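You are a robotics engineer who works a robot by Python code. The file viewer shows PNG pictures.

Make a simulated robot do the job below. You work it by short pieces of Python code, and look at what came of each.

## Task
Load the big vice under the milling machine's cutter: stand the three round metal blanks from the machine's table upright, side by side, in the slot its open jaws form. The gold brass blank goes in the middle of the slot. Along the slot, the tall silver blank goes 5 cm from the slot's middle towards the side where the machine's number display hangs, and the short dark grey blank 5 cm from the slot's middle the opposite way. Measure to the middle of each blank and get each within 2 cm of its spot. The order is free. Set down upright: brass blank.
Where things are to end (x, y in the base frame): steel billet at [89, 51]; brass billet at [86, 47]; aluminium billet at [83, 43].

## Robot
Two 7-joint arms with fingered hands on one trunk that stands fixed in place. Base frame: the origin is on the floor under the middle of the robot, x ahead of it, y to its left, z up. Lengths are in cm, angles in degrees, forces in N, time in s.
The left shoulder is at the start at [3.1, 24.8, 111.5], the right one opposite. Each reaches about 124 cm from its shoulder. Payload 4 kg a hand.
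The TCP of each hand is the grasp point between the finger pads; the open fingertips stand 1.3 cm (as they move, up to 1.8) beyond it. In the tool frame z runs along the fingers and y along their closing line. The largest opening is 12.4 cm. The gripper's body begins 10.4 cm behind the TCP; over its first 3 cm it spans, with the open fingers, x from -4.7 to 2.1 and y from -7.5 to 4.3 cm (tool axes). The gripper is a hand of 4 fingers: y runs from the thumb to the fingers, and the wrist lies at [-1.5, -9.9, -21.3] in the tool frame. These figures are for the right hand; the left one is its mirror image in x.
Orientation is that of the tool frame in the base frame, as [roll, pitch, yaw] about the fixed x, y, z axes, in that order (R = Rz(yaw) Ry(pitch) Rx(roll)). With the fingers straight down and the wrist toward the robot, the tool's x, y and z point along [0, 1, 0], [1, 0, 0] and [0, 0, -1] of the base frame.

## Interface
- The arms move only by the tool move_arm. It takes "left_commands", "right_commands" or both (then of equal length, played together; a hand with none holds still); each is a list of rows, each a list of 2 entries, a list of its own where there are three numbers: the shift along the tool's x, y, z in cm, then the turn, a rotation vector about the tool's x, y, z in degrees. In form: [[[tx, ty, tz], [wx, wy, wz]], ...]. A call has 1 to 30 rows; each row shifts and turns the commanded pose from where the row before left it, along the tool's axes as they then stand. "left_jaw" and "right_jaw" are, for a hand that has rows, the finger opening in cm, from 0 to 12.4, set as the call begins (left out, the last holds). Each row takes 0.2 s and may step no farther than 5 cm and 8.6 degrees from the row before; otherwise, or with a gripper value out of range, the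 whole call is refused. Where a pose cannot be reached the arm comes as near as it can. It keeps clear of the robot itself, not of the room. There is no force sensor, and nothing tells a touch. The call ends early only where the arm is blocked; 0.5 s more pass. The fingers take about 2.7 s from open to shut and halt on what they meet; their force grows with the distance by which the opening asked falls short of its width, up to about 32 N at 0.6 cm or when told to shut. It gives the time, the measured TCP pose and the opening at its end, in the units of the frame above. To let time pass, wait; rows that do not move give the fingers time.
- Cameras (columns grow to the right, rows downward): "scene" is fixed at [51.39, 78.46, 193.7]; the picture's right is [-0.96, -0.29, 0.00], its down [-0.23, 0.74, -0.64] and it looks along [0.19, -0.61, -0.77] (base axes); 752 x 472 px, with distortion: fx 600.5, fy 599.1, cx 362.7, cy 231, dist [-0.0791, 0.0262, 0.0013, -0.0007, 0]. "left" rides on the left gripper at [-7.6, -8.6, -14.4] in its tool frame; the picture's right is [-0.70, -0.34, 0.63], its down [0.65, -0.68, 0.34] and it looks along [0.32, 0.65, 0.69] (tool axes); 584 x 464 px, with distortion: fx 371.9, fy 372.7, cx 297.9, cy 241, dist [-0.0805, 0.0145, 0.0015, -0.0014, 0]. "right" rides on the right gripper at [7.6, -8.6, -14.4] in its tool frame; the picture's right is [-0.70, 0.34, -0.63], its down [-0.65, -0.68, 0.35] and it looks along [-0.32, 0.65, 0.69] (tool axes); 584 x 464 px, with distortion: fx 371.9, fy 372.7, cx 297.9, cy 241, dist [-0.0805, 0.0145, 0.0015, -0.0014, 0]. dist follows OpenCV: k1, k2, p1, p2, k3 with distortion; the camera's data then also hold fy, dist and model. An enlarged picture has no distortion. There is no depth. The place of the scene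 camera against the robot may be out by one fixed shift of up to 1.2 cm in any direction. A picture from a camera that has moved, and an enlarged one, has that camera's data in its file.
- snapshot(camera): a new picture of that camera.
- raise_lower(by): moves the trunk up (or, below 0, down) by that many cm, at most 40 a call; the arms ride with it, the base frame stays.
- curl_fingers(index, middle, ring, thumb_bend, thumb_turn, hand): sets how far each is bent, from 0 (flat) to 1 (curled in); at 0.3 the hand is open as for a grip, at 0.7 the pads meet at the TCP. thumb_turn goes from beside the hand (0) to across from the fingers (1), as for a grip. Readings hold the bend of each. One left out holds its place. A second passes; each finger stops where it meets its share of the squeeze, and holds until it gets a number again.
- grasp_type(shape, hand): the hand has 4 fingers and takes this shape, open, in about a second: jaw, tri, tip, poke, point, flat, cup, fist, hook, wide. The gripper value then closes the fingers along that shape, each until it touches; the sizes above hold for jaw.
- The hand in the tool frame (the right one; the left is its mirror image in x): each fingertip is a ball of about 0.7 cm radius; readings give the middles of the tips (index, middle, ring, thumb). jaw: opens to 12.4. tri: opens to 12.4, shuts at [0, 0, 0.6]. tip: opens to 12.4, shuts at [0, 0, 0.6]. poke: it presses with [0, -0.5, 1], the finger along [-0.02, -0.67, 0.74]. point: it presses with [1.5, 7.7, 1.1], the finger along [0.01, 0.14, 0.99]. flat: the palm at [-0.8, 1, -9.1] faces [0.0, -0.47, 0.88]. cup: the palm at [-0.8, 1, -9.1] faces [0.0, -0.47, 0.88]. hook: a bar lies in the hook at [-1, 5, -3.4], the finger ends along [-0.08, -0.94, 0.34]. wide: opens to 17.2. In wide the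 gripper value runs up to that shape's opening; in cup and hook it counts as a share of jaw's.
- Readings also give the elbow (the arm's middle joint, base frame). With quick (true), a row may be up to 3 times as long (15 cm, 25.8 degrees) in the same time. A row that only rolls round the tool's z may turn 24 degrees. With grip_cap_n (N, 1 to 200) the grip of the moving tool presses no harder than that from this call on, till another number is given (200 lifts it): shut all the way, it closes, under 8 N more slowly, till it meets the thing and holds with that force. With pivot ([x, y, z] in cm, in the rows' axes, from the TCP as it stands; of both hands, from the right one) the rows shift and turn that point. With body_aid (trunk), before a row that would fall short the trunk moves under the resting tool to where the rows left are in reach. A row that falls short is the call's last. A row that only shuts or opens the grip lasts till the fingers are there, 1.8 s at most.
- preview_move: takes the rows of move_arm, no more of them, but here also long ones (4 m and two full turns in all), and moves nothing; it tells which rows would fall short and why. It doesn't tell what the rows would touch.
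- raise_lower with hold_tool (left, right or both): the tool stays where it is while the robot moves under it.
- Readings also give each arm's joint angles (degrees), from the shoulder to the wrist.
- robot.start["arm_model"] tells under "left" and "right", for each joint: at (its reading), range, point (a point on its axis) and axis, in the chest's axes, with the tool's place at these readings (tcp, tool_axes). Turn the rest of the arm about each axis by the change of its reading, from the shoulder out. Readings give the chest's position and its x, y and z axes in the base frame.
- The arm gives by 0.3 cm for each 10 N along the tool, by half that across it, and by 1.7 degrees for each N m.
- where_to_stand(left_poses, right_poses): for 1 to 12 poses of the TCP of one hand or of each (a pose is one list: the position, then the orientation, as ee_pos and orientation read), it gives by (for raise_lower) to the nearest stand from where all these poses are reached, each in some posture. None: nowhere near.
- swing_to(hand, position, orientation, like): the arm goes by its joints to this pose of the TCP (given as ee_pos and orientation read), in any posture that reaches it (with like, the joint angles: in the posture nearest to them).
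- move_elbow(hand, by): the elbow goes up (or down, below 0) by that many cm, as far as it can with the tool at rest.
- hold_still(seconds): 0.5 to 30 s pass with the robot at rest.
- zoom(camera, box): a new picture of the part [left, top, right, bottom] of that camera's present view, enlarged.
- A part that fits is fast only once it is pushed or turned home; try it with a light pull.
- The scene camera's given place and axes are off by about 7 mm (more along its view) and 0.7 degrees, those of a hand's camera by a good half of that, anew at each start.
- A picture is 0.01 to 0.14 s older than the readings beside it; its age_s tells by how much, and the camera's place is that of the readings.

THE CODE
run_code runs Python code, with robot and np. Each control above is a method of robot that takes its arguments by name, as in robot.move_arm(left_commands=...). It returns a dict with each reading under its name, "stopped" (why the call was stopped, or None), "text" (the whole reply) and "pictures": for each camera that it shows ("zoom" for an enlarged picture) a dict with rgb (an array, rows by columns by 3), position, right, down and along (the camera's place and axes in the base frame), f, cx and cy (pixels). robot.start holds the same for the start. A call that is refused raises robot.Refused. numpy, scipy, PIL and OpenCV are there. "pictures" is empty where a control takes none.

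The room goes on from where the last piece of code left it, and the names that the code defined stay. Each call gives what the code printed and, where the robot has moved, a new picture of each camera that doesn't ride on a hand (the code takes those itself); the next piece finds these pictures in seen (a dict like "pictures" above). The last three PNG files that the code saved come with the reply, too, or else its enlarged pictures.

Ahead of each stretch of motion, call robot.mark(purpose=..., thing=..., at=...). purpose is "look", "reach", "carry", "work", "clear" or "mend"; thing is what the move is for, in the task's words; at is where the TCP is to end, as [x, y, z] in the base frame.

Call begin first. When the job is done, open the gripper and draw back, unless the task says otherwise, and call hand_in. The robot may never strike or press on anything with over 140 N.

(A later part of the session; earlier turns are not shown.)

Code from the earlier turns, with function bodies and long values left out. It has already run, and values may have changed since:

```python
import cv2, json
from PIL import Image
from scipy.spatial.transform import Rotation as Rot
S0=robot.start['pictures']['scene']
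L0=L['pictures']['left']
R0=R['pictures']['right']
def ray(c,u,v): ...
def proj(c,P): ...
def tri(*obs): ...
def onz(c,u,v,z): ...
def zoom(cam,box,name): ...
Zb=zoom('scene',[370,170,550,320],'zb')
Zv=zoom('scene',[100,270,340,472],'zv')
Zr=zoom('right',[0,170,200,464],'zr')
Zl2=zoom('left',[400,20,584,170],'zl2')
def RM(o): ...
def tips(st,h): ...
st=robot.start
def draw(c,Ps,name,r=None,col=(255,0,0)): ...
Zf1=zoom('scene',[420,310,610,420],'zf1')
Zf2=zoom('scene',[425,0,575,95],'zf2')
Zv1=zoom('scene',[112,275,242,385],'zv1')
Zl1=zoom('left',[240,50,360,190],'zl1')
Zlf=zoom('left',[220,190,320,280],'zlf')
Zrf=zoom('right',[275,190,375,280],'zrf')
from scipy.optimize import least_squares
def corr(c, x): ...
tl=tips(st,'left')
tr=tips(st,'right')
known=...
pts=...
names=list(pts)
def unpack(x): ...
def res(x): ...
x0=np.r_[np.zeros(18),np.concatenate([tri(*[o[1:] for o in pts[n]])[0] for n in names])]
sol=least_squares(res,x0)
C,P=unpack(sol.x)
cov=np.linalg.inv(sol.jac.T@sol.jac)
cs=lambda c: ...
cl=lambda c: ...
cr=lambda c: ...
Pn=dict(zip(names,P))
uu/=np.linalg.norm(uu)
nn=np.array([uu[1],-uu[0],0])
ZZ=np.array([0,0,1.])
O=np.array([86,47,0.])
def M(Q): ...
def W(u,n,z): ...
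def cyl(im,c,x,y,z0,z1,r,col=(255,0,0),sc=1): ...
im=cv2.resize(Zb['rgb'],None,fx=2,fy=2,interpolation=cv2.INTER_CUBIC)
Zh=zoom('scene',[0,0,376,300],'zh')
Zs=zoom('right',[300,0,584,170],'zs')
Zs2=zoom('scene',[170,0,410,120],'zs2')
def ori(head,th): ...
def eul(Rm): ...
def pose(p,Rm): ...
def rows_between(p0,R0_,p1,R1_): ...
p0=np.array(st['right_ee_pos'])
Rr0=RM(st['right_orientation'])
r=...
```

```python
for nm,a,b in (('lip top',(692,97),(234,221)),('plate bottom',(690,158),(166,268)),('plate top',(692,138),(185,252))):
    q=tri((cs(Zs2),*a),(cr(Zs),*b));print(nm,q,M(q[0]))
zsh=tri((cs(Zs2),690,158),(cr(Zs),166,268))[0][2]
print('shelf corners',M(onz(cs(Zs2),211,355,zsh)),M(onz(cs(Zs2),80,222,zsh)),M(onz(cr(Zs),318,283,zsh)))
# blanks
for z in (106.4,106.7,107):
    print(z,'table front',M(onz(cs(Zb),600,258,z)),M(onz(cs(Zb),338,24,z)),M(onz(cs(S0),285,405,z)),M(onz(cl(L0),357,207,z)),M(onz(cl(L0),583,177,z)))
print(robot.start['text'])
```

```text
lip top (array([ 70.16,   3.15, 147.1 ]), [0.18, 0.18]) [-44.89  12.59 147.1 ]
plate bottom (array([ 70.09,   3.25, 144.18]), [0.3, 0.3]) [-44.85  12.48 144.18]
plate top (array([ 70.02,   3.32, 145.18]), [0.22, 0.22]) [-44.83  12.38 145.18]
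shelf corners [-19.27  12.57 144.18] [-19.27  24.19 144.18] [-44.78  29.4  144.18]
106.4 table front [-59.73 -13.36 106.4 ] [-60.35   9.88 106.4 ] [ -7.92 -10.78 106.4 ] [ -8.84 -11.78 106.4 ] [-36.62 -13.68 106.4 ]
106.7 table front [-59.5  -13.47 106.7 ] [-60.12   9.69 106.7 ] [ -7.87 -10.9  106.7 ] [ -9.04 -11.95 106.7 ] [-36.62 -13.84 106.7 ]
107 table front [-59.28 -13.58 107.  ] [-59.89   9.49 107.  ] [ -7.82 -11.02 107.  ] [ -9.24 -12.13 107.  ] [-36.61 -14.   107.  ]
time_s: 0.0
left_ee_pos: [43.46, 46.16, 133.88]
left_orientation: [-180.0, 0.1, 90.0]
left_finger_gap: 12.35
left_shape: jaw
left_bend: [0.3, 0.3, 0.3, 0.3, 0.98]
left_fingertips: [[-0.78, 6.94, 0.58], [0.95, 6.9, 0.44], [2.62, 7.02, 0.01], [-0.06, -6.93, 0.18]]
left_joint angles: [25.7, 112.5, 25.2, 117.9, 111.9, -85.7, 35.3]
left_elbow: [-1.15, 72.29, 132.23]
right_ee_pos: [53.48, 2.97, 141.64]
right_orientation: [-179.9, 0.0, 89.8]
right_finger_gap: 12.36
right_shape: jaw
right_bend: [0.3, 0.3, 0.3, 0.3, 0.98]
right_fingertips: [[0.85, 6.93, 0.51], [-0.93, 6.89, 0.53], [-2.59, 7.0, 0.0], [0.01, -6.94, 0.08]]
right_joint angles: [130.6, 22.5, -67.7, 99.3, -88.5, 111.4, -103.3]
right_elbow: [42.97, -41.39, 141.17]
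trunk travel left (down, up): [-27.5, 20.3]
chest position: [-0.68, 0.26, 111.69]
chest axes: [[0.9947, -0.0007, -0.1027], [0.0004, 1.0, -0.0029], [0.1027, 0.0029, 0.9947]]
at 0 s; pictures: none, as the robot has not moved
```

```python
AM=robot.start['arm_model']
def fk(h,q,s=None):
    s=s or st
    m=AM[h];Rm=np.eye(3);t=np.zeros(3);pts_=[]
    for i in range(7):
        p=np.array(m['point'][i]);pts_.append(Rm@p+t)
        Ri=Rot.from_rotvec(np.array(m['axis'][i])*np.radians(q[i]-m['at'][i])).as_matrix()
        t=Rm@(p-Ri@p)+t;Rm=Rm@Ri
    Cx=np.array(s['chest axes']).T;c0=np.array(s['chest position'])
    return Cx@(Rm@m['tcp']+t)+c0, Cx@Rm@np.array(m['tool_axes']).T, np.array(pts_)@Cx.T+c0
def ik(h,p,Rm,q0,s=None):
    lo,hi=np.array(AM[h]['range']).T
    def f(q):
        a,B,_=fk(h,q,s);return np.r_[a-p,Rot.from_matrix(B@Rm.T).as_rotvec(degrees=True)*.5,(q-q0)*.003]
    r=least_squares(f,np.clip(q0,lo+.01,hi-.01),bounds=(lo,hi));return r.x,np.linalg.norm(r.fun[:6])
def oriL(head,th):
    h=np.array([np.cos(np.radians(head)),np.sin(np.radians(head)),0]);y=np.array([-h[1],h[0],0]);t=np.radians(th)
    z=np.sin(t)*h-np.cos(t)*ZZ;x=np.cross(y,z);return np.stack([x,y,z],1)
from scipy.spatial.transform import Slerp
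def simpath(h,wps,q0,p0,R0_):
    q=np.array(q0,float);rows=[]
    for p,Rm in wps:
        p=np.array(p,float);sl=Slerp([0,1],Rot.from_matrix([R0_,Rm]))
        for t in np.linspace(0,1,9)[1:]:
            q,e=ik(h,p0+(p-p0)*t,sl(t).as_matrix(),q)
        _,_,J=fk(h,q);print(p.round(1),'q',q.round(0),'err %.1f'%e,'elbow',J[3].round(0),'wrist',J[5].round(0),M(J[5]).round(0))
        rows+=rows_between(p0,R0_,p,Rm);p0,R0_=p,Rm
    return rows
pl0=np.array(st['left_ee_pos']);Rl0=RM(st['left_orientation'])
wp=[([61.5,21.7,118],oriL(-20,30)),([61.5,21.7,111.5],oriL(-20,30)),([63,25,123],oriL(-20,30)),(W(4.5,-.7,123),oriL(-20,30)),(W(4.5,-.7,119),oriL(-20,30)),([62.7,10.7,115],oriL(-10,45)),(W(-.4,-.7,123),oriL(20,45)),([47,5.4,117],oriL(-30,50)),(W(-5,-.7,125),oriL(25,50))]
rows=simpath('left',wp,st['left_joint angles'],pl0,Rl0)
print(robot.preview_move(left_commands=rows)['text'])
wp=[([45,2,125],ori(54,55)),([47,5.4,117],ori(54,60)),([55,15,128],ori(54,60)),(W(-5,-.7,128),ori(54,60)),(W(-5,-.7,124),ori(54,60))]
rows=simpath('right',wp,st['right_joint angles'],p0,Rr0)
print(robot.preview_move(right_commands=rows)['text'])
# head nuts: symmetric pair
for a,b in (((381,298),(188,391)),((313,61),(48,157))):
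    for u0 in (-1,-.4,.2):
        for z in np.arange(135,180,.1):
            A=M(onz(cs(Zh),*a,z));B=M(onz(cs(Zh),*b,z))
            if (A[0]+B[0])/2>u0: print(u0,A,B);break
print(M(cs(S0)['position']))
```

```text
[ 61.5  21.7 118. ] q [-11. 147.  37. 128.  90. -73. 153.] err 0.0 elbow [ 19.  51. 154.] wrist [ 47.  16. 136.] [-48. -14. 136.]
[ 61.5  21.7 111.5] q [-16. 147.  36. 131.  84. -72. 160.] err 0.0 elbow [ 22.  51. 152.] wrist [ 47.  16. 129.] [-48. -14. 129.]
[ 63.  25. 123.] q [ -9. 143.  37. 123.  92. -76. 144.] err 0.0 elbow [ 17.  54. 152.] wrist [ 48.  20. 141.] [-44. -15. 141.]
[ 88.   51.1 123. ] q [-27. 137.  32.  84.  87. -61. 112.] err 0.0 elbow [ 27.  59. 143.] wrist [ 73.  46. 141.] [ -8. -10. 141.]
[ 88.   51.1 119. ] q [-28. 137.  31.  87.  84. -59. 116.] err 0.0 elbow [ 27.  59. 142.] wrist [ 73.  46. 137.] [ -8. -10. 137.]
[ 62.7  10.7 115. ] q [ -57.  143.   86.  128.   66. -115.  172.] err 1.9 elbow [ 42.  53. 131.] wrist [ 46.   5. 130.] [-58.  -8. 130.]
[ 85.2  47.1 123. ] q [ -53.  132.   74.   91.   55. -109.  154.] err 0.0 elbow [ 35.  61. 130.] wrist [ 73.  32. 137.] [-19.  -2. 137.]
[ 47.    5.4 117. ] q [ -58.  144.  100.  144.   72. -115.  172.] err 2.8 elbow [ 42.  53. 132.] wrist [ 29.   6. 132.] [-66. -22. 132.]
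[ 82.5  43.3 125. ] q [ -50.  134.   71.   95.   56. -115.  163.] err 0.0 elbow [ 36.  59. 132.] wrist [ 71.  27. 138.] [-25.  -1. 138.]
left hand would fall short: row 6, 7, 8, 9 (row 6: joint 6, 7 at its end (1 is at the shoulder); short by 2.6 cm and 1.0 degrees; another posture of the arm reaches the last pose; with body_aid the robot looks for a place from which the rows are in reach)
left fingertips at the last pose, as now bent (base frame): [[80.2, 49.9, 125.5], [79.2, 49.5, 124.2], [77.8, 48.9, 123.2], [85.3, 37.1, 125.1]]
[ 45.   2. 125.] q [ 117.   34.  -66.  144. -113.  105.  -21.] err 0.0 elbow [ 44. -51. 129.] wrist [ 26.  -7. 136.] [-79. -17. 136.]
[ 47.    5.4 117. ] q [ 123.   31.  -85.  144. -124.   96.   -8.] err 2.2 elbow [ 44. -48. 133.] wrist [ 29.  -3. 128.] [-74. -17. 128.]
[ 55.  15. 128.] q [ 126.   23.  -83.  127. -122.   91.  -17.] err 0.0 elbow [ 45. -42. 137.] wrist [ 36.   5. 137.] [-63. -17. 137.]
[ 82.5  43.3 128. ] q [ 119.  -10.  -90.   66. -130.   69.  -35.] err 0.0 elbow [ 49. -12. 131.] wrist [ 63.  34. 137.] [-24. -11. 137.]
[ 82.5  43.3 124. ] q [ 117.  -10.  -92.   69. -132.   69.  -32.] err 0.0 elbow [ 50. -13. 130.] wrist [ 63.  34. 133.] [-24. -11. 133.]
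right hand would fall short: row 2 (row 2: joint 4 at its end (1 is at the shoulder); short by 9.0 cm and 5.0 degrees; another posture of the arm reaches the last pose; with body_aid the robot looks for a place from which the rows are in reach)
right fingertips at the last pose, as now bent (base frame): [[88.4, 39.9, 124.7], [87.9, 39.2, 123.2], [87.3, 38.1, 122.0], [76.8, 47.3, 124.2]]
-1 [ -7.68  -2.87 147.7 ] [  5.69  -2.8  147.7 ]
-0.4 [ -6.5   -6.58 151.6 ] [  5.71  -6.51 151.6 ]
0.2 [ -5.33 -10.27 155.5 ] [  5.74 -10.22 155.5 ]
-1 [ -7.82  -1.79 165.2 ] [  5.87  -1.83 165.2 ]
-0.4 [ -6.63  -5.59 167.6 ] [  5.88  -5.62 167.6 ]
0.2 [ -5.45  -9.39 170.  ] [  5.88  -9.42 170.  ]
[  5.96 -45.95 193.09]
at 0 s; pictures: scene
```

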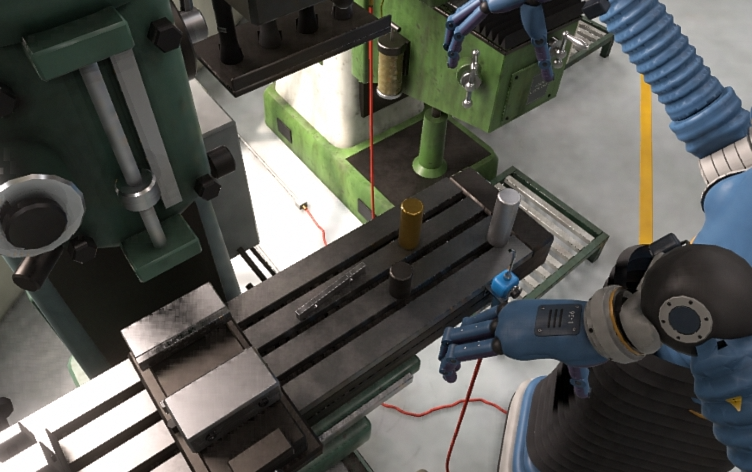

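```python
Zc=zoom('left',[90,0,200,80],'zc')
Zc2=zoom('scene',[100,200,230,310],'zc2')
im=np.clip((Zc2['rgb']/255.)**.5*255,0,255).astype(np.uint8);Image.fromarray(im).save('zc2.png')
```

```text
zc (462, 584, 3) 1809.1 1069.6 1251.5
zc2 (472, 752, 3) 2531.2 1218.4 133.6
at 0 s; pictures: zc.png, zc2.png
```

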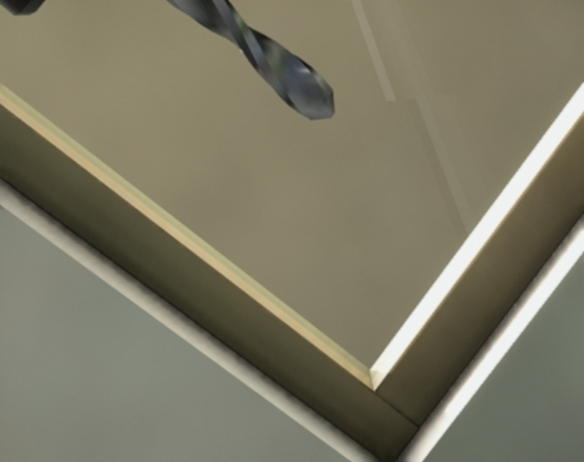

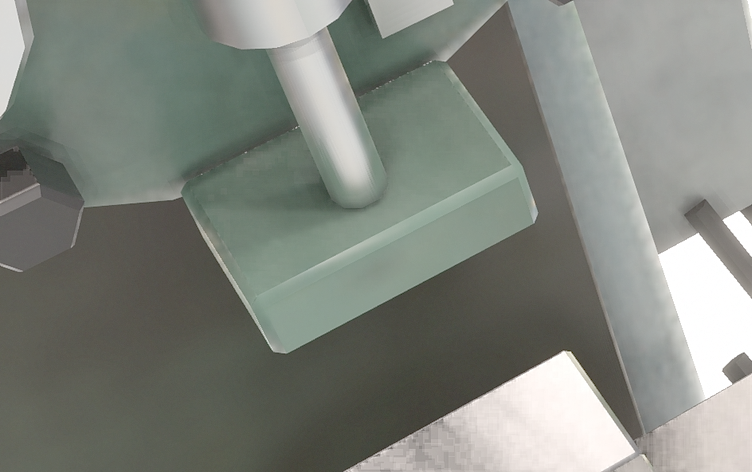

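```python
def onu(c,px,py,u0):
    o,r=ray(c,px,py);t=(u0-(o-O)@uu)/(r@uu);return M(o+t*r)
for u0 in (-2,-1,-.4,.5,2): print(u0,'tip',onu(cl(Zc),325,110,u0),'other',onu(cl(Zc),22,14,u0))
for z in (142,145,148,151): print('bracket',M(onz(cs(Zc2),280,352,z)),M(onz(cs(Zc2),537,222,z)),'other',M(onz(cl(Zc),22,14,z-2)))
print(M(cl(L0)['position']))
```

```text
-2 tip [ -2.    -2.06 139.88] other [ -2.    -5.37 145.21]
-1 tip [ -1.    -1.06 139.64] other [ -1.    -4.46 145.13]
-0.4 tip [ -0.4   -0.45 139.49] other [ -0.4   -3.91 145.07]
0.5 tip [  0.5    0.45 139.27] other [  0.5   -3.1  144.99]
2 tip [  2.     1.95 138.91] other [  2.    -1.74 144.86]
bracket [  2.37  -5.33 142.  ] [ -4.44  -5.51 142.  ] other [ 57.57  48.68 140.  ]
bracket [  2.58  -7.71 145.  ] [ -3.83  -7.88 145.  ] other [ 23.29  17.58 143.  ]
bracket [  2.8  -10.09 148.  ] [ -3.21 -10.25 148.  ] other [-10.99 -13.52 146.  ]
bracket [  3.   -12.48 151.  ] [ -2.6  -12.63 151.  ] other [-45.28 -44.62 149.  ]
[-36.43 -36.6  148.23]
at 0 s; pictures: none, as the robot has not moved
```

```python
def chain(p,Rm,wps):
    rows=[]
    for q,Rq in wps:
        q=np.array(q,float);rows+=rows_between(p,Rm,q,Rq);p,Rm=q,Rq
    return rows
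def short(r): return r.get('right hand would fall short',r.get('left hand would fall short','ok'))[:170]
def tcp(c,Rm,d=1.0): return np.array(c,float)-d*Rm[:,2]
for th in (30,40,45):
  for hb,ha in ((55,55),(55,35),(40,20),(70,70)):
    Rb=ori(hb,th);Rv=ori(55,th);Ra=ori(ha,th)
    wp=[(tcp([61,9,122],Rb),Rb),(tcp([62.7,10.7,113.7],Rb),Rb),(tcp([64,14,125],Rb),Rb),(tcp(W(-.4,-.7,124),Rv),Rv),(tcp(W(-.4,-.7,121),Rv),Rv),(tcp(W(-10,-.7,130),Rv),Rv),(tcp([46,4,124],Ra),Ra),(tcp([47,5.4,115.5],Ra),Ra),(tcp([50,9,126],Ra),Ra),(tcp(W(-5.2,-.7,125.5),Rv),Rv),(tcp(W(-5.2,-.7,122.5),Rv),Rv)]
    print(th,hb,ha,short(robot.preview_move(right_commands=chain(p0,Rr0,wp))))
for th in (35,40):
  for hp in (-20,-35,-50):
    Rp=oriL(hp,th);Rv=oriL(-50,th)
    wp=[(tcp([60,23,118],Rp),Rp),(tcp([61.5,21.7,110.7],Rp),Rp),(tcp([63,25,122],Rp),Rp),(tcp(W(4.4,-.7,121.5),Rv),Rv),(tcp(W(4.4,-.7,118),Rv),Rv),(tcp(W(6,-12,127),Rv),Rv),([55,62,130],Rv)]
    print(th,hp,short(robot.preview_move(left_commands=chain(pl0,Rl0,wp))))
```

```text
30 55 55 row 4, 5 (row 4: joint 2 at its end (1 is at the shoulder); short by 3.6 cm and 0.0 degrees; another posture of the arm reaches the last pose; with body_aid the robot loo
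30 55 35 row 4, 5 (row 4: joint 2 at its end (1 is at the shoulder); short by 3.6 cm and 0.0 degrees; another posture of the arm reaches the last pose; with body_aid the robot loo
30 40 20 row 4, 5, 6 (row 4: joint 2 at its end (1 is at the shoulder); short by 3.7 cm and 1.0 degrees; another posture of the arm reaches the last pose; with body_aid the robot 
30 70 70 row 4, 5 (row 4: joint 2 at its end (1 is at the shoulder); short by 3.0 cm and 1.0 degrees; another posture of the arm reaches the last pose; with body_aid the robot loo
40 55 55 ok
40 55 35 ok
40 40 20 ok
40 70 70 ok
45 55 55 ok
45 55 35 ok
45 40 20 ok
45 70 70 ok
35 -20 ok
35 -35 ok
35 -50 ok
40 -20 ok
40 -35 ok
40 -50 ok
at 0 s; pictures: scene
```

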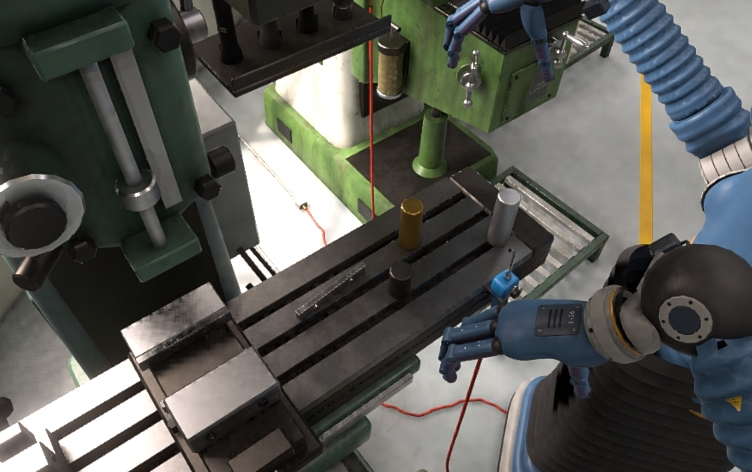

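```python
cmd={'left':(pl0.copy(),Rl0.copy()),'right':(p0.copy(),Rr0.copy())}
last=dict(st)
def plan(h,wps,v=4.0,w=7.5,blend=4.0,start=None,n=None):
    ps=[(start or cmd[h])[0]]+[np.array(a,float) for a,_ in wps];Rs=[(start or cmd[h])[1]]+[b for _,b in wps]
    seg=[max(np.linalg.norm(ps[i+1]-ps[i]),np.degrees(Rot.from_matrix(Rs[i].T@Rs[i+1]).magnitude())*v/w,1e-3) for i in range(len(ps)-1)]
    s=np.r_[0,np.cumsum(seg)];sl=Slerp(s,Rot.from_matrix(Rs));ps=np.array(ps)
    def at(x):
        k=min(blend,x,s[-1]-x)
        xs=np.clip(x+np.linspace(-k,k,9),0,s[-1])
        return np.array([np.interp(xs,s,ps[:,j]).mean() for j in range(3)]),sl(xs).mean().as_matrix()
    n=n or int(np.ceil(s[-1]/v))+3
    sp=np.minimum(1,np.minimum((np.arange(n)+1)/2.5,(n-np.arange(n))/3.5));xs=np.cumsum(sp)/sp.sum()*s[-1]
    return [at(min(x,s[-1])) for x in xs]
def report(r,hs=('left','right')):
    last.update(r);print('t',r['time_s'],'stopped',r['stopped'])
    for h in hs:
        p=np.array(r[h+'_ee_pos']);Rm=RM(r[h+'_orientation'])
        print(h,p,'M',M(p),'err',(p-cmd[h][0]).round(2),Rot.from_matrix(Rm@cmd[h][1].T).as_rotvec(degrees=True).round(1),'gap',r[h+'_finger_gap'],'q',r[h+'_joint angles'],'elbow',r[h+'_elbow'],'\n  tips',r[h+'_fingertips'],r[h+'_bend'])
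    print('chest',r['chest position'])
def run(paths,jaws={},**kw):
    a={}
    for h,path in paths.items():
        a[h+'_commands']=chain(*cmd[h],path)
    pv=robot.preview_move(**a)
    bad=[k for k in pv if 'would fall short' in k]
    if bad: print('NOT RUN',pv['text']);return None
    for h in jaws: a[h+'_jaw']=jaws[h]
    r=robot.move_arm(**a,**kw)
    for h,path in paths.items(): cmd[h]=path[-1]
    report(r,tuple(paths));return r
def snap(h,name=None,sc=2):
    q=robot.snapshot(camera=h)['pictures'][h]
    if name: Image.fromarray(cv2.resize(q['rgb'],None,fx=sc,fy=sc,interpolation=cv2.INTER_CUBIC)).save(name+'.png')
    return q
RS=oriL(-48,40)
cS=np.array([61.47,21.7,110.7])
pre=tcp(cS,RS)-4*RS[:,2]+3.5*ZZ
robot.mark(purpose='reach',thing='short dark grey blank',at=[float(a) for a in tcp(cS,RS)])
r=robot.grasp_type(shape='tri',hand='left');report(r,('left',))
r=run({'left':plan('left',[(pre+np.array([-4,5,5]),oriL(-58,32)),(pre,RS)])},{'left':7.5})
L1=snap('left','l1')
```

```text
t 0.9 stopped None
left [ 43.44  46.14 133.89] M [-25.43 -34.14 133.89] err [-0.02 -0.02  0.01] [ 0.   0.1 -0. ] gap 12.41 q [25.6, 112.5, 25.2, 117.9, 112.0, -85.7, 35.3] elbow [-0.92, 72.19, 132.7] 
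  tips [[-0.95, 6.85, 0.5], [0.95, 6.9, 0.44], [2.47, -1.0, -6.43], [-0.06, -6.93, 0.18]] [0.3, 0.3, 0.94, 0.3, 0.98]
chest [-0.67, 0.26, 111.69]
t 4.5 stopped None
left [ 59.11  24.09 118.17] M [-34.27  -8.57 118.17] err [-0.21  0.    0.14] [-0.  -0.  -0.2] gap 7.35 q [-0.7, 131.2, 26.5, 135.8, 75.2, -49.9, 136.3] elbow [10.51, 62.95, 146.55] 
  tips [[-0.93, 4.41, 0.51], [0.89, 4.53, 0.5], [2.38, -0.93, -6.69], [0.1, -4.32, 0.5]] [0.46, 0.46, 0.95, 0.47, 1.0]
chest [-0.56, 0.1, 111.73]
at 4 s; pictures: scene, l1.png
```

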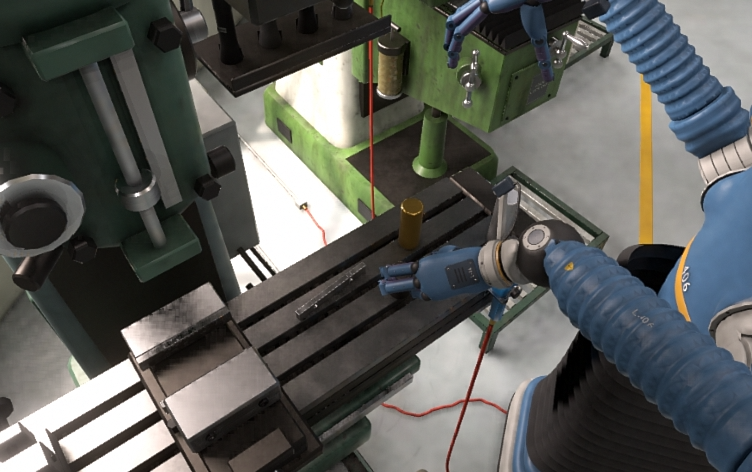

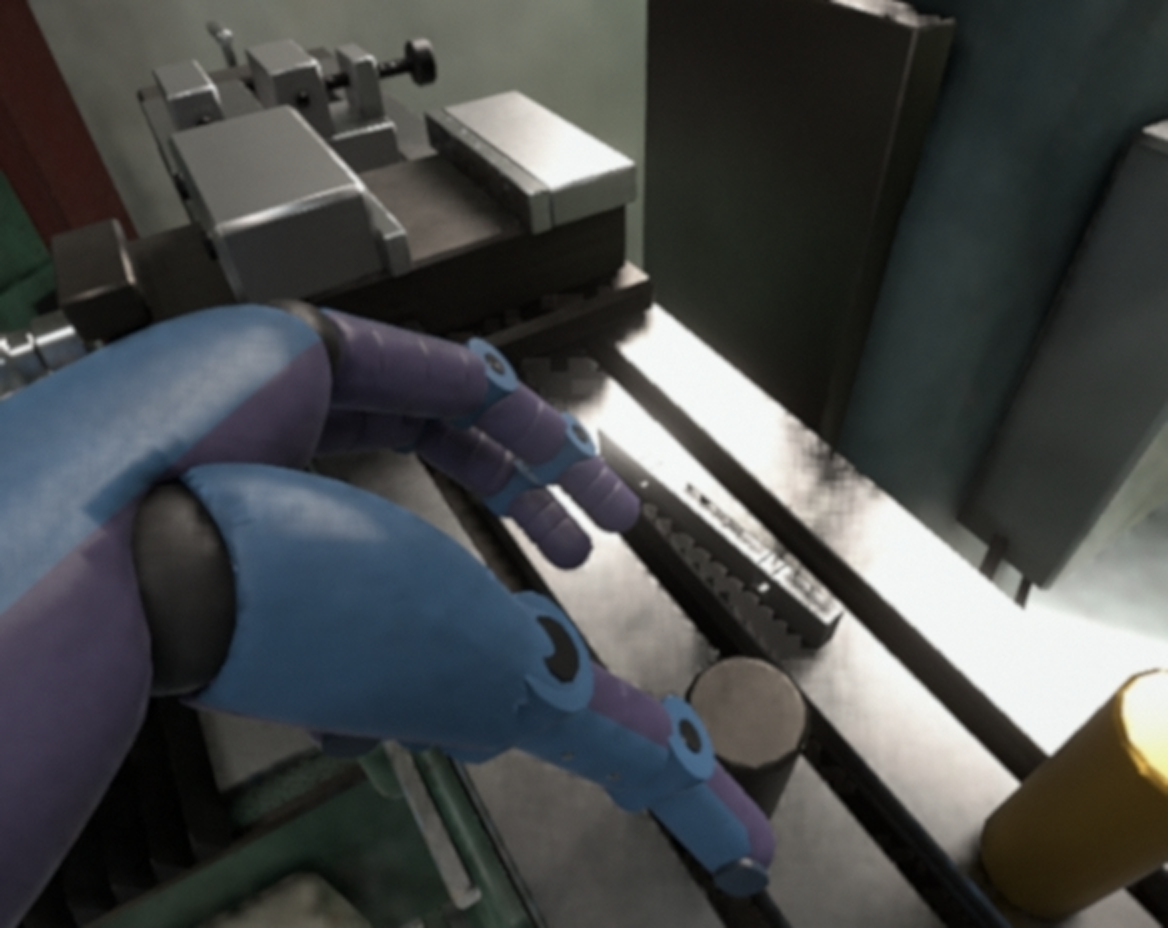

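```python
Z1v=zoom('left',[160,30,340,160],'z1v');Z1s=zoom('left',[320,300,440,420],'z1s')
st1=dict(last)
Z1f=zoom('left',[250,215,350,300],'z1f');draw(cl(Z1f),tips(st1,'left'),'z1f',0.75);print(proj(cl(Z1f),tips(st1,'left')))
im=cv2.resize(Z1v['rgb'],None,fx=2,fy=2,interpolation=cv2.INTER_CUBIC)
for n in names:
    q=proj(cl(Z1v),Pn[n])[0]*2+.5
    if abs(q).max()<2000: cv2.circle(im,(int(q[0]),int(q[1])),3,(255,0,0),-1);print(n,q)
Image.fromarray(im).save('z1v.png')
im=cv2.resize(Z1s['rgb'],None,fx=2,fy=2,interpolation=cv2.INTER_CUBIC);cyl(im,cl(Z1s),*Pn['steel'][:2],106.7,Pn['steel'][2],1.9,sc=2);Image.fromarray(im).save('z1s.png');print(proj(cl(Z1s),Pn['steel'])*2)
```

```text
z1v (462, 584, 3) 1165.0 447.6 701.1
z1s (462, 584, 3) 1376.9 -20.6 -218.5
z1f (462, 584, 3) 2018.7 280.3 141.3
[[ 315.62  209.84]
 [ 190.19  309.8 ]
 [-436.11  737.32]
 [ 612.25 1101.3 ]]
fj_fr [988.19 380.6 ]
fj_fl [612.76 137.7 ]
fp_nl [323.24 204.23]
fp_nr [667.68 485.56]
fj_nr [725.97 463.38]
fp_nrb [680.63 612.1 ]
mj_fr [111.67 446.98]
mj_nr [-339.35  575.06]
mj_fl [-128.61  175.57]
[[461.63 414.62]]
at 4 s; pictures: z1f.png, z1v.png, z1s.png
```

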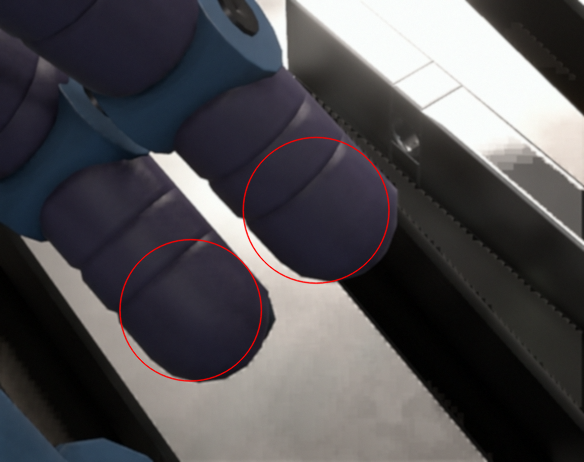

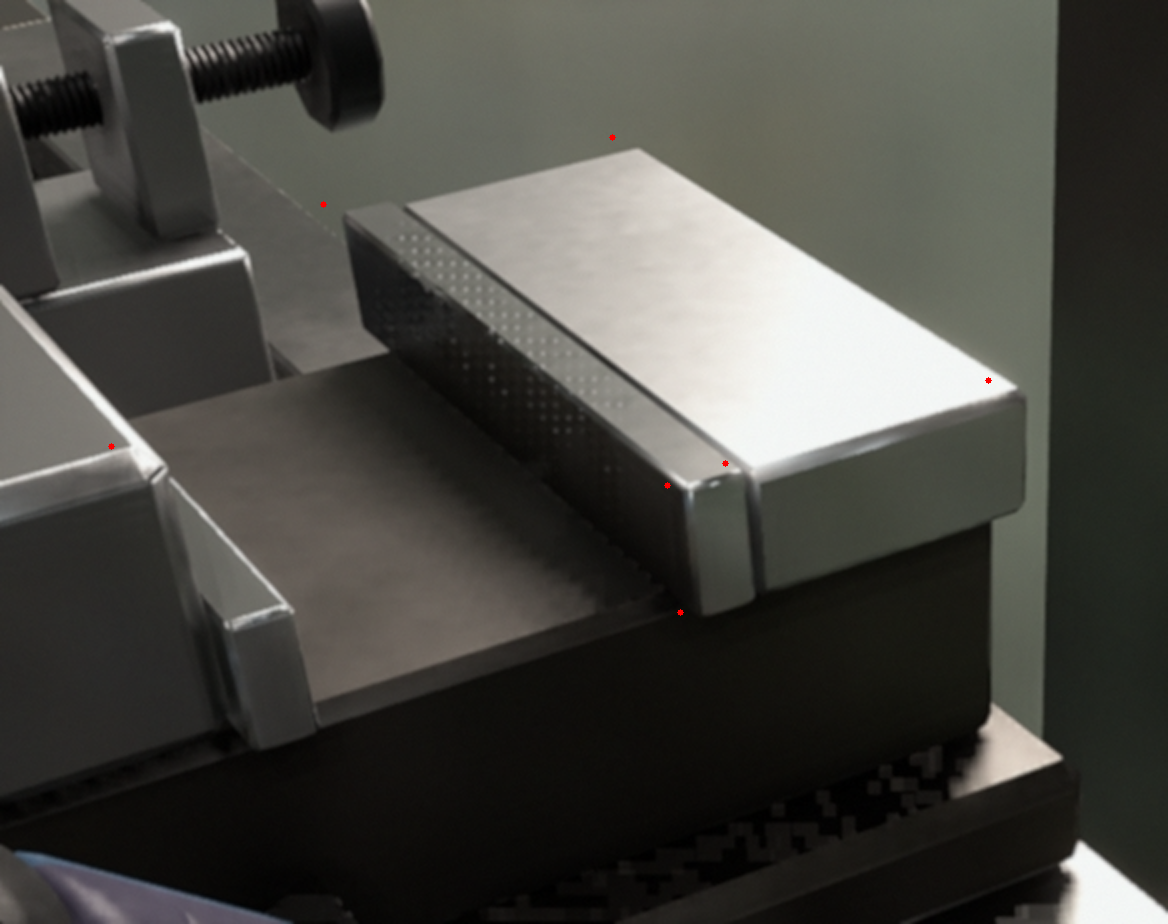

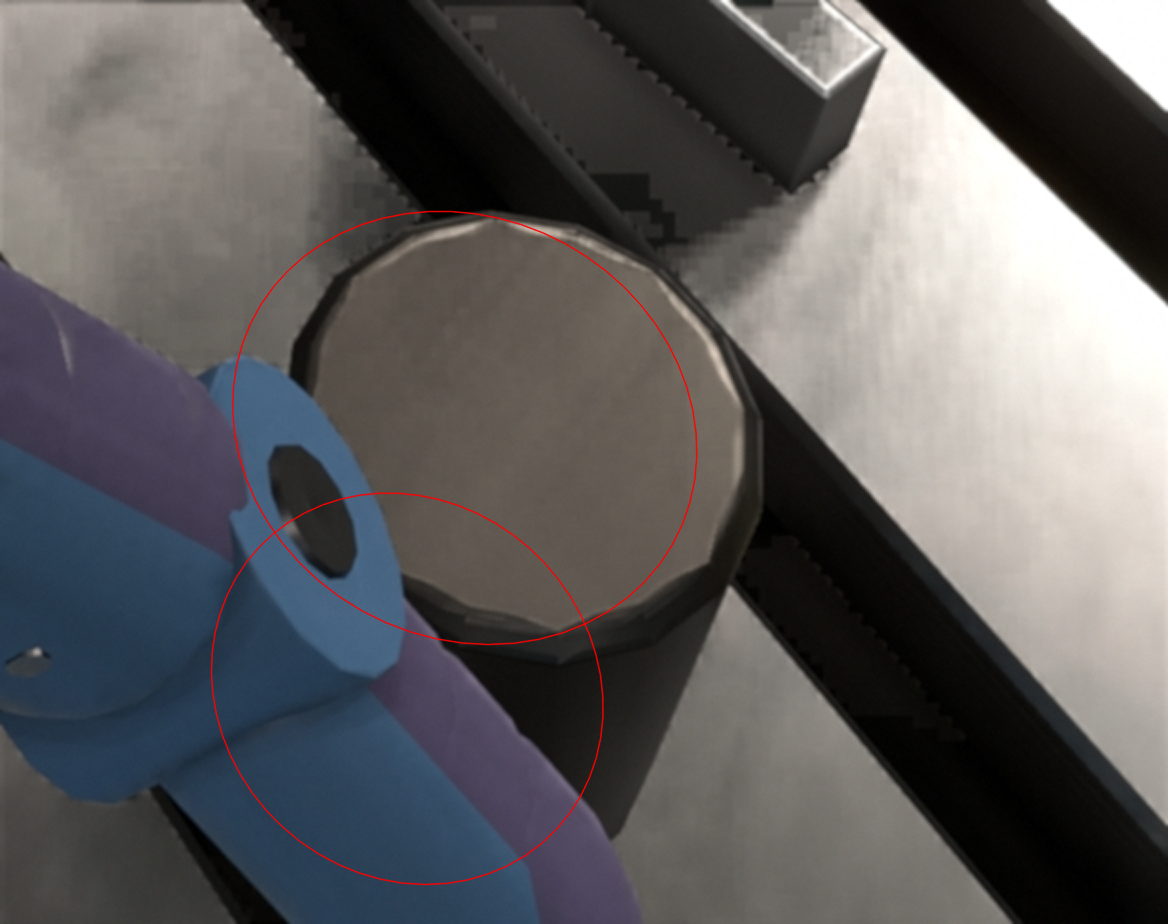

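```python
for n,(a,b) in {'fj_fr':(1012,387),'fj_fl':(638,149),'fp_nl':(347,214),'fp_nr':(686,485),'fj_nr':(750,467),'fp_nrb':(703,613),'mj_fr':(131,446)}.items(): pts[n].append(('l',Z1v,a/2-.25,b/2-.25))
pts['steel'].append(('l',Z1s,527/2,420/2))
pts['mp_r']=[('l',Z1v,286/2,605/2),('l',Zl1,686/2,556/2)]
pts['mj_nr'].append(('l',L1,217/2,222/2));pts['mj_fl'].append(('l',L1,289/2,107/2))
t1=tips(st1,'left');known+=[('l',Z1f,t1[0],323,208),('l',Z1f,t1[1],199,309)]
def solve():
    global names,C,P,Pn,sol
    names=list(pts)
    def res(x):
        C,P=unpack(x);r=[]
        r+=list(C['s']/[.8,.8,1.2,.6,.6,.6]);r+=list(C['l']/[.25,.25,.5,.35,.35,.35]);r+=list(C['r']/[.25,.25,.5,.35,.35,.35])
        for k,c,Q,u,v in known:
            d=(Q-c['position'])@c['along'];r+=list((proj(corr(c,C[k]),Q)[0]-[u,v])/(c['f']*.1/d))
        for n,Q in zip(names,P):
            for k,c,u,v in pts[n]:
                d=(Q-c['position'])@c['along'];r+=list((proj(corr(c,C[k]),Q)[0]-[u,v])/(c['f']*np.hypot(.07/d,.001)))
        return np.array(r)
    x0=np.r_[np.zeros(18),np.concatenate([tri(*[o[1:] for o in pts[n]])[0] for n in names])]
    sol=least_squares(res,x0,loss='soft_l1',f_scale=2);C,P=unpack(sol.x);Pn=dict(zip(names,P))
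    print(C);print('rms',np.sqrt((sol.fun**2).mean()),'max',abs(sol.fun).max())
    sd=np.sqrt(np.diag(np.linalg.inv(sol.jac.T@sol.jac)))[18:].reshape(-1,3)
    for n,Q,s_ in zip(names,P,sd):print(n,Q,M(Q),s_)
solve();print(sol.fun)
for z in (113.6,113.9,114.2):
  print('bed',z,M(onz(cs(Zv1),1175/2,412/2,z)),M(onz(cs(Zv1),1322/2,630/2,z)),M(onz(cs(Zv1),525/2,790/2,z)),M(onz(cs(Zv1),615/2,940/2,z)),'|',M(onz(cl(Zl1),738/2,400/2,z)),'|',M(onz(cl(Z1v),315/2,703/2,z)),M(onz(cl(Z1v),640/2,597/2,z)),M(onz(cl(Z1v),140/2,414/2,z)),M(onz(cl(Z1v),388/2,353/2,z)))
print('par top',tri((cl(Z1s),883/2,48/2),(cs(Zb),80,298)),'bottom',tri((cl(Z1s),846/2,148/2),(cs(Zb),80,319)))
```

```text
{'s': array([ 0.04,  0.22,  0.3 , -0.43,  0.16, -0.16]), 'l': array([-0.06,  0.09,  0.43,  0.39,  0.04, -0.44]), 'r': array([ 0.07, -0.17,  1.65, -0.23,  0.34,  0.12])}
rms 0.546602468593648 max 3.3025986836333563
brass [ 63.11  10.35 115.85] [-43.13   2.67 115.85] [0.14 0.13 0.26]
alu [ 47.43   5.12 118.08] [-56.5   -7.05 118.08] [0.12 0.15 0.3 ]
steel [ 61.91  21.36 111.91] [-34.86  -4.7  111.91] [0.12 0.11 0.22]
tcorner [ 59.62  -7.96 106.3 ] [-60.05  10.47 106.3 ] [0.19 0.31 0.54]
fj_fr [ 89.41  35.38 116.09] [ -7.48   9.53 116.09] [0.19 0.09 0.17]
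fj_fl [ 98.    47.12 116.14] [  7.07   9.7  116.14] [0.22 0.12 0.19]
fp_nl [ 92.67  51.08 116.23] [  7.19   3.06 116.23] [0.2  0.13 0.19]
fp_nr [ 84.02  39.15 116.14] [ -7.54   2.95 116.14] [0.16 0.09 0.16]
fj_nr [ 85.1   38.52 116.07] [ -7.43   4.2  116.07] [0.17 0.09 0.16]
fp_nrb [ 84.06  39.12 113.83] [ -7.54   3.   113.83] [0.17 0.1  0.17]
mj_fr [ 77.52  44.9  118.79] [ -6.64  -5.68 118.79] [0.14 0.1  0.15]
mj_nr [ 72.17  48.71 118.85] [ -6.64 -12.25 118.85] [0.13 0.11 0.16]
mj_fl [ 85.36  55.49 118.73] [  6.54  -5.46 118.73] [0.17 0.13 0.18]
mp_r [ 78.32  43.41 116.11] [ -7.39  -4.16 116.11] [0.21 0.13 0.19]
[ 0.06  0.27  0.25 -0.72  0.27 -0.27 -0.24  0.37  0.86  1.1   0.12 -1.26  0.29 -0.67  3.3  -0.67  0.96  0.35 -1.08  0.68  0.51 -1.32 -0.78  1.36
  1.4  -0.34  0.93 -0.02  0.38 -0.14  0.36  0.15 -0.25 -1.   -0.13  0.25  0.24  0.16  0.    0.1  -0.34  0.14  0.15  0.13  0.09 -0.07  0.39  0.14
  0.11 -0.15  0.21  0.24  0.43  0.1   0.36 -0.14 -0.73 -0.29 -0.92 -0.71 -0.46  0.37  0.01  0.17  0.09 -0.    0.05 -0.12 -0.12 -0.05  0.3   0.07
 -0.11 -0.15 -0.04 -0.04  0.17  0.17  0.02 -0.16  0.32 -0.41 -0.53  0.51  0.39  0.06 -0.01  0.36  0.02 -0.4  -0.1   0.1   0.07 -0.19 -0.29  0.
  0.03  0.22  0.18  0.39 -0.18 -0.35  0.06  0.11  0.1  -0.46 -0.79 -0.07  0.03  0.69 -0.43 -0.03  0.82 -0.08 -0.46 -0.25 -0.06  0.19 -0.14 -0.18]
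bed 113.6 [ -6.41   2.95 113.6 ] [ -6.31  -2.46 113.6 ] [  6.13   3.14 113.6 ] [  6.09  -0.33 113.6 ] | [ -6.08   2.53 113.6 ] | [ -6.    -3.68 113.6 ] [ -5.98   2.56 113.6 ] [  6.82  -2.22 113.6 ] [  6.53   3.14 113.6 ]
bed 113.9 [ -6.35   2.77 113.9 ] [ -6.26  -2.63 113.9 ] [  6.12   2.95 113.9 ] [  6.09  -0.5  113.9 ] | [ -6.35   2.19 113.9 ] | [ -6.53  -3.83 113.9 ] [ -6.51   2.31 113.9 ] [  6.1   -2.39 113.9 ] [  5.81   2.89 113.9 ]
bed 114.2 [ -6.32   2.58 114.2 ] [ -6.21  -2.8  114.2 ] [  6.12   2.77 114.2 ] [  6.08  -0.67 114.2 ] | [ -6.61   1.84 114.2 ] | [ -7.06  -3.97 114.2 ] [ -7.04   2.07 114.2 ] [  5.38  -2.56 114.2 ] [  5.09   2.64 114.2 ]
par top (array([ 68.93,  19.1 , 108.32]), [0.39, 0.39]) bottom (array([ 68.94,  19.09, 106.27]), [0.4, 0.4])
at 4 s; pictures: none, as the robot has not moved
```

```python
def ontoolx(c,s,h,px,py,x):
    Rm=RM(s[h+'_orientation']);p=np.array(s[h+'_ee_pos']);o,r=ray(c,px,py);o=Rm.T@(o-p);r=Rm.T@r
    return o+r*(x-o[0])/r[0]
for nm,a,b,x in (('mcp',312,340,-.9),('pip',492,362,-1.8),('dip',578,434,-1.7),('tip',612,503,-.93),('t_ip',688,735,-.8),('t_mcp',553,647,-1.0),('t_cmc',185,590,-.5)):
    print(nm,ontoolx(cl(L1),st1,'left',a/2,b/2,x))
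for nm,a,b,x in (('mcp',305,40,.85),('pip',175,188,1.7),('dip',143,274,1.6),('tip',145,320,.85),('t_ip',586,319,.8),('t_mcp',561,206,1.0),('t_cmc',530,10,.5)):
    print('R',nm,ontoolx(cs(Zf2),st,'right',a,b,x))
Rr=snap('right','r1',1)
Zc3=zoom('scene',[370,165,590,320],'zc3')
```

```text
mcp [-0.9   4.65 -8.8 ]
pip [-1.8   6.59 -4.11]
dip [-1.7   5.77 -1.08]
tip [-0.93  4.64  0.66]
t_ip [-0.8  -2.73 -0.83]
t_mcp [-1.   -1.62 -4.64]
t_cmc [ -0.5   -2.02 -10.85]
R mcp [ 0.85  3.55 -9.53]
R pip [ 1.7   6.43 -4.85]
R dip [ 1.6   7.03 -1.76]
R tip [0.85 6.87 0.33]
R t_ip [ 0.8  -5.87 -2.37]
R t_mcp [ 1.   -4.34 -5.93]
R t_cmc [  0.5   -2.23 -11.22]
zc3 (472, 752, 3) 1800.1 19.7 201.1
at 4 s; pictures: r1.png, zc3.png
```

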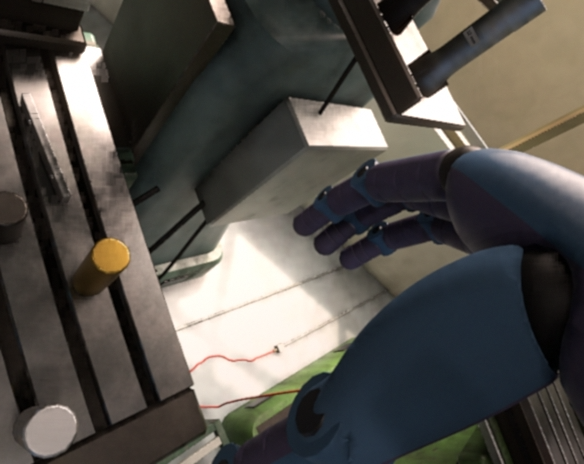

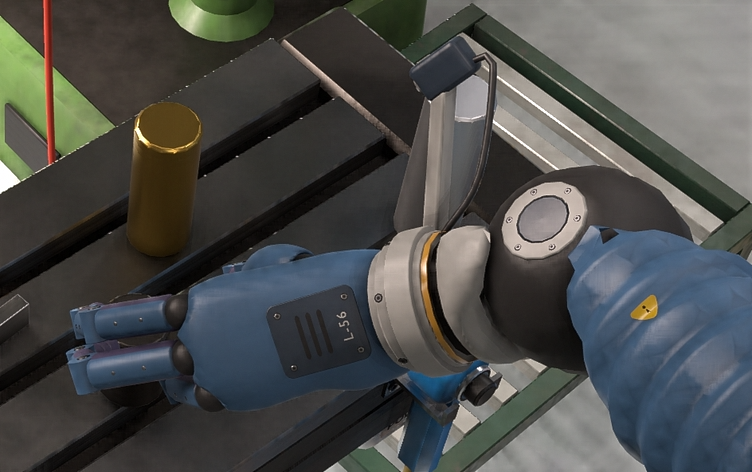

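```python
RS=oriL(-52,35);cS=np.array([61.91,21.36,110.15]);gS=tcp(cS,RS,.3)
robot.mark(purpose='reach',thing='short dark grey blank',at=[float(a) for a in gS])
r=run({'left':plan('left',[(gS-1.0*RS[:,2]+1.8*ZZ,RS),(gS,RS)],v=2.5,w=5,blend=1.5)})
L2=snap('left','l2')
def grip(h,g):
    r=robot.move_arm(**{h+'_commands':[[[0,0,0],[0,0,0]]],h+'_jaw':g});report(r,(h,));return r
im=cv2.resize(L2['rgb'],None,fx=2,fy=2,interpolation=cv2.INTER_CUBIC);cyl(im,cl(L2),*Pn['steel'][:2],106.3,Pn['steel'][2],1.95,sc=2);Image.fromarray(im).save('l2.png')
```

```text
t 6.3 stopped None
left [ 61.74  21.44 110.65] M [-34.9   -4.89 110.65] err [-0.06 -0.06  0.25] [-0.1  0.3  0.1] gap 7.46 q [-13.0, 133.6, 30.4, 135.0, 68.1, -49.9, 138.5] elbow [17.79, 61.32, 145.72] 
  tips [[-0.93, 4.41, 0.51], [0.89, 4.53, 0.5], [2.38, -0.93, -6.69], [-0.22, -4.5, 0.46]] [0.46, 0.46, 0.95, 0.46, 0.98]
chest [-0.54, 0.1, 111.74]
at 6 s; pictures: scene, l2.png
```

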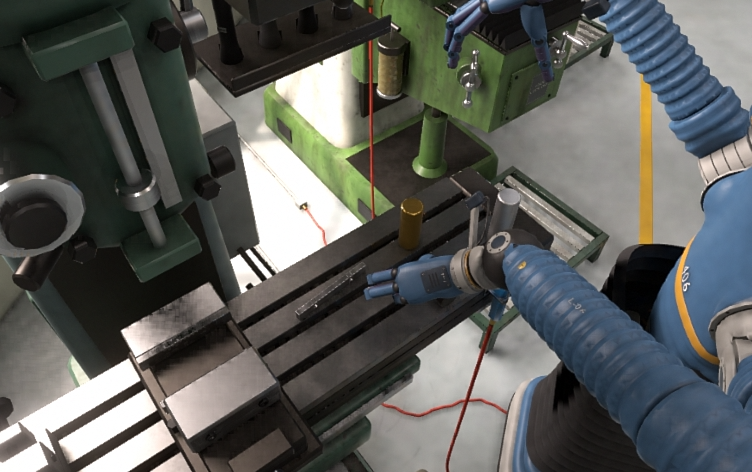

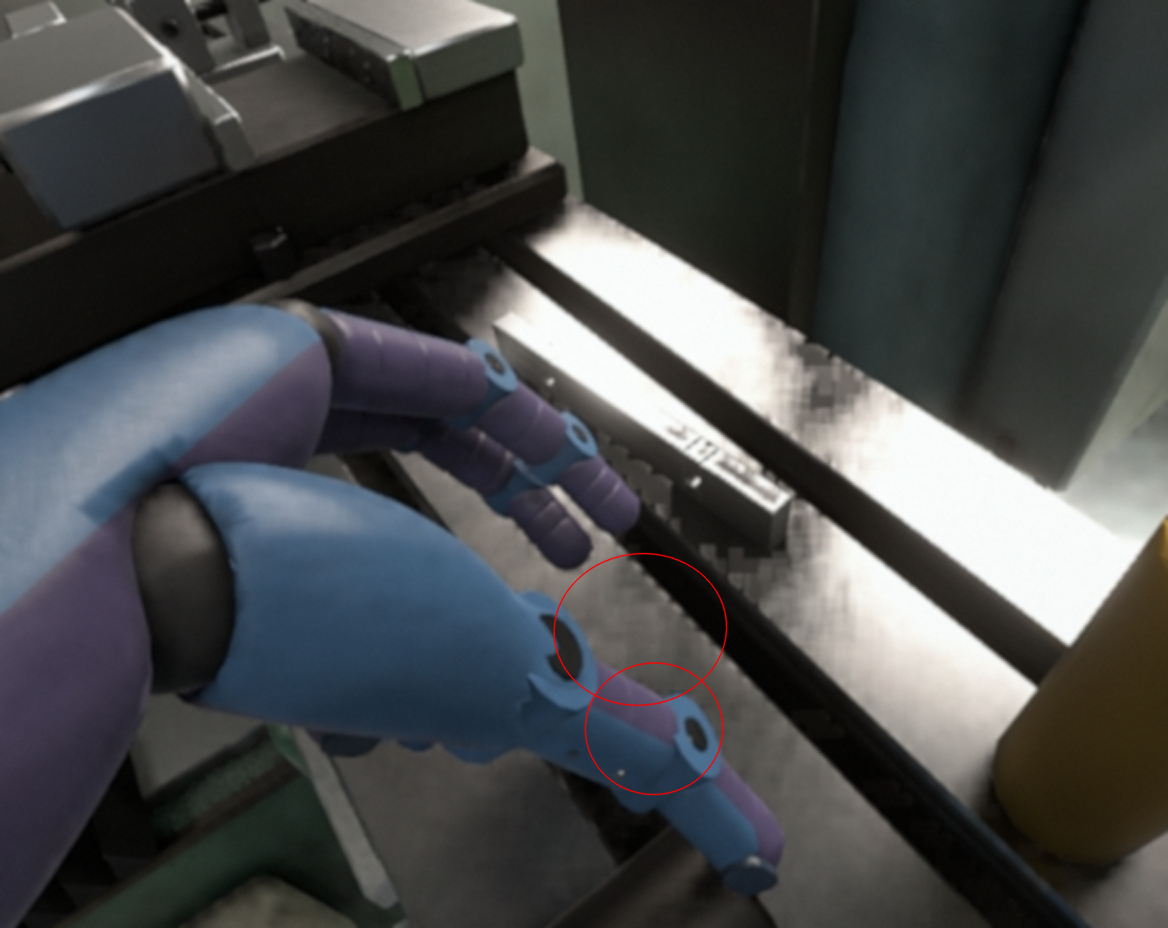

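```python
st2=dict(last)
Za=zoom('left',[200,330,440,464],'za');Zb2=zoom('scene',[340,200,500,360],'zb2');Zr2=zoom('right',[0,130,130,300],'zr2')
for z,n in ((Za,'za'),(Zb2,'zb2'),(Zr2,'zr2')): Image.fromarray(np.clip((z['rgb']/255.)**.6*255,0,255).astype(np.uint8)).save(n+'.png')
```

```text
za (462, 584, 3) 872.6 236.3 -144.8
zb2 (472, 752, 3) 1753.9 206.9 91.3
zr2 (462, 584, 3) 959.9 858.9 303.4
at 6 s; pictures: za.png, zb2.png, zr2.png
```

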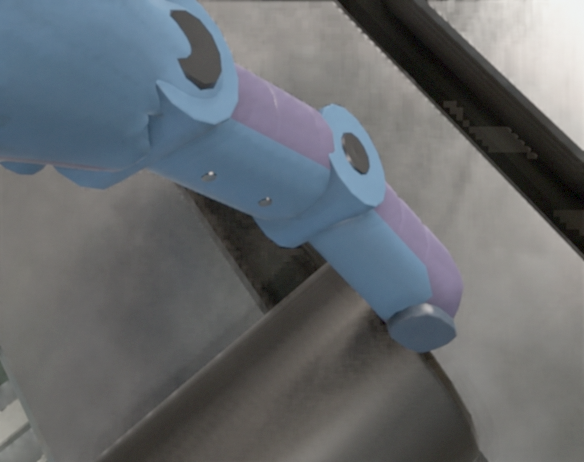

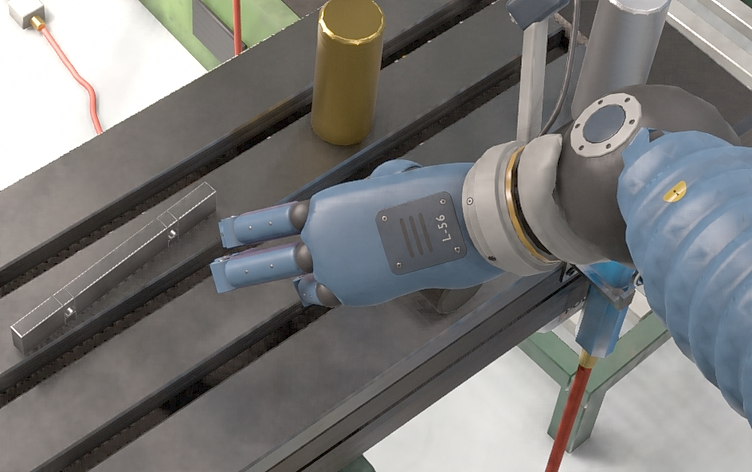

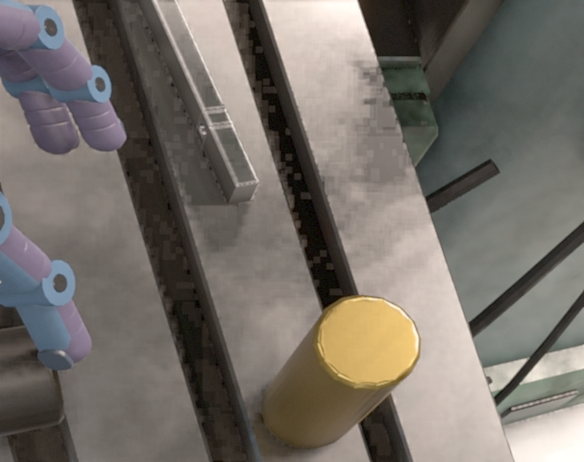

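```python
def T(Q,s,h): return (RM(s[h+'_orientation']).T@(np.array(Q)-s[h+'_ee_pos'])).round(2)
for nm,a,b in (('thumb IP pin',(Za,356,152),(Zr2,61,283)),('thumb nail',(Za,420,322),(Zr2,60,358)),('index DIP pin',(L2,578/2,434/2),(Zr2,99,85)),('index PIP pin',(L2,492/2,362/2),(Zr2,48,28))):
    q=tri((cl(a[0]),*a[1:]),(cr(b[0]),*b[1:]));print(nm,q,T(q[0],st2,'left'))
print('old top centre in tool',T(Pn['steel'],st2,'left'))
print(proj(cr(Zr2),tips(st2,'left')),proj(cl(Za),tips(st2,'left')),proj(cr(Zr2),Pn['steel']))
zc=106.3+1.95
print('end in scene',M(onz(cs(Zb2),447,285,zc)),'right',M(onz(cr(Zr2),50,378,zc)),M(onz(cr(Zr2),0,382,zc)))
print('left edges',[M(onz(cl(Za),a,b,zc)) for a,b in ((330,265),(100,460),(480,460))])
print('slot edges',[M(onz(cs(Zb2),a,b,106.3)) for a,b in ((40,471),(300,322),(0,410),(330,470),(500,352))])
Zr3=zoom('right',[0,190,75,300],'zr3');Zb3=zoom('scene',[400,265,500,328],'zb3')
for z,n in ((Zr3,'zr3'),(Zb3,'zb3')): Image.fromarray(np.clip((z['rgb']/255.)**.6*255,0,255).astype(np.uint8)).save(n+'.png')
```

```text
thumb IP pin (array([ 59.39,  19.38, 112.75]), [0.03, 0.03]) [-1.33 -3.13 -1.61]
thumb nail (array([ 57.95,  17.98, 110.01]), [0.02, 0.02]) [ 0.07 -5.11  0.77]
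index DIP pin (array([ 66.07,  24.01, 113.28]), [0.08, 0.08]) [-2.05  4.98 -1.81]
index PIP pin (array([ 65.27,  25.44, 116.12]), [0.05, 0.05]) [-2.35  5.21 -5.07]
old top centre in tool [-0.86  0.08 -0.94]
[[ 102.59  129.77]
 [  53.38  131.85]
 [-174.81  175.75]
 [  63.32  339.49]] [[ 257.04 -114.58]
 [ 202.11  -70.84]
 [ -69.06  114.01]
 [ 407.16  275.71]] [[ 67.08 211.5 ]]
end in scene [-39.06 -11.38 108.25] right [-40.11  -6.21 108.25] [-39.9   -7.64 108.25]
left edges [array([-37.87,  -6.32, 108.25]), array([-37.87, -11.64, 108.25]), array([-41.85,  -6.33, 108.25])]
slot edges [array([-14.37,  -6.08, 106.3 ]), array([-31.61,  -7.32, 106.3 ]), array([-14.67,  -1.64, 106.3 ]), array([-26.97, -15.57, 106.3 ]), array([-39.44, -15.76, 106.3 ])]
zr3 (462, 584, 3) 1489.3 1332.7 215.9
zb3 (472, 752, 3) 4447.7 -273.9 -252.9
at 6 s; pictures: zr3.png, zb3.png
```

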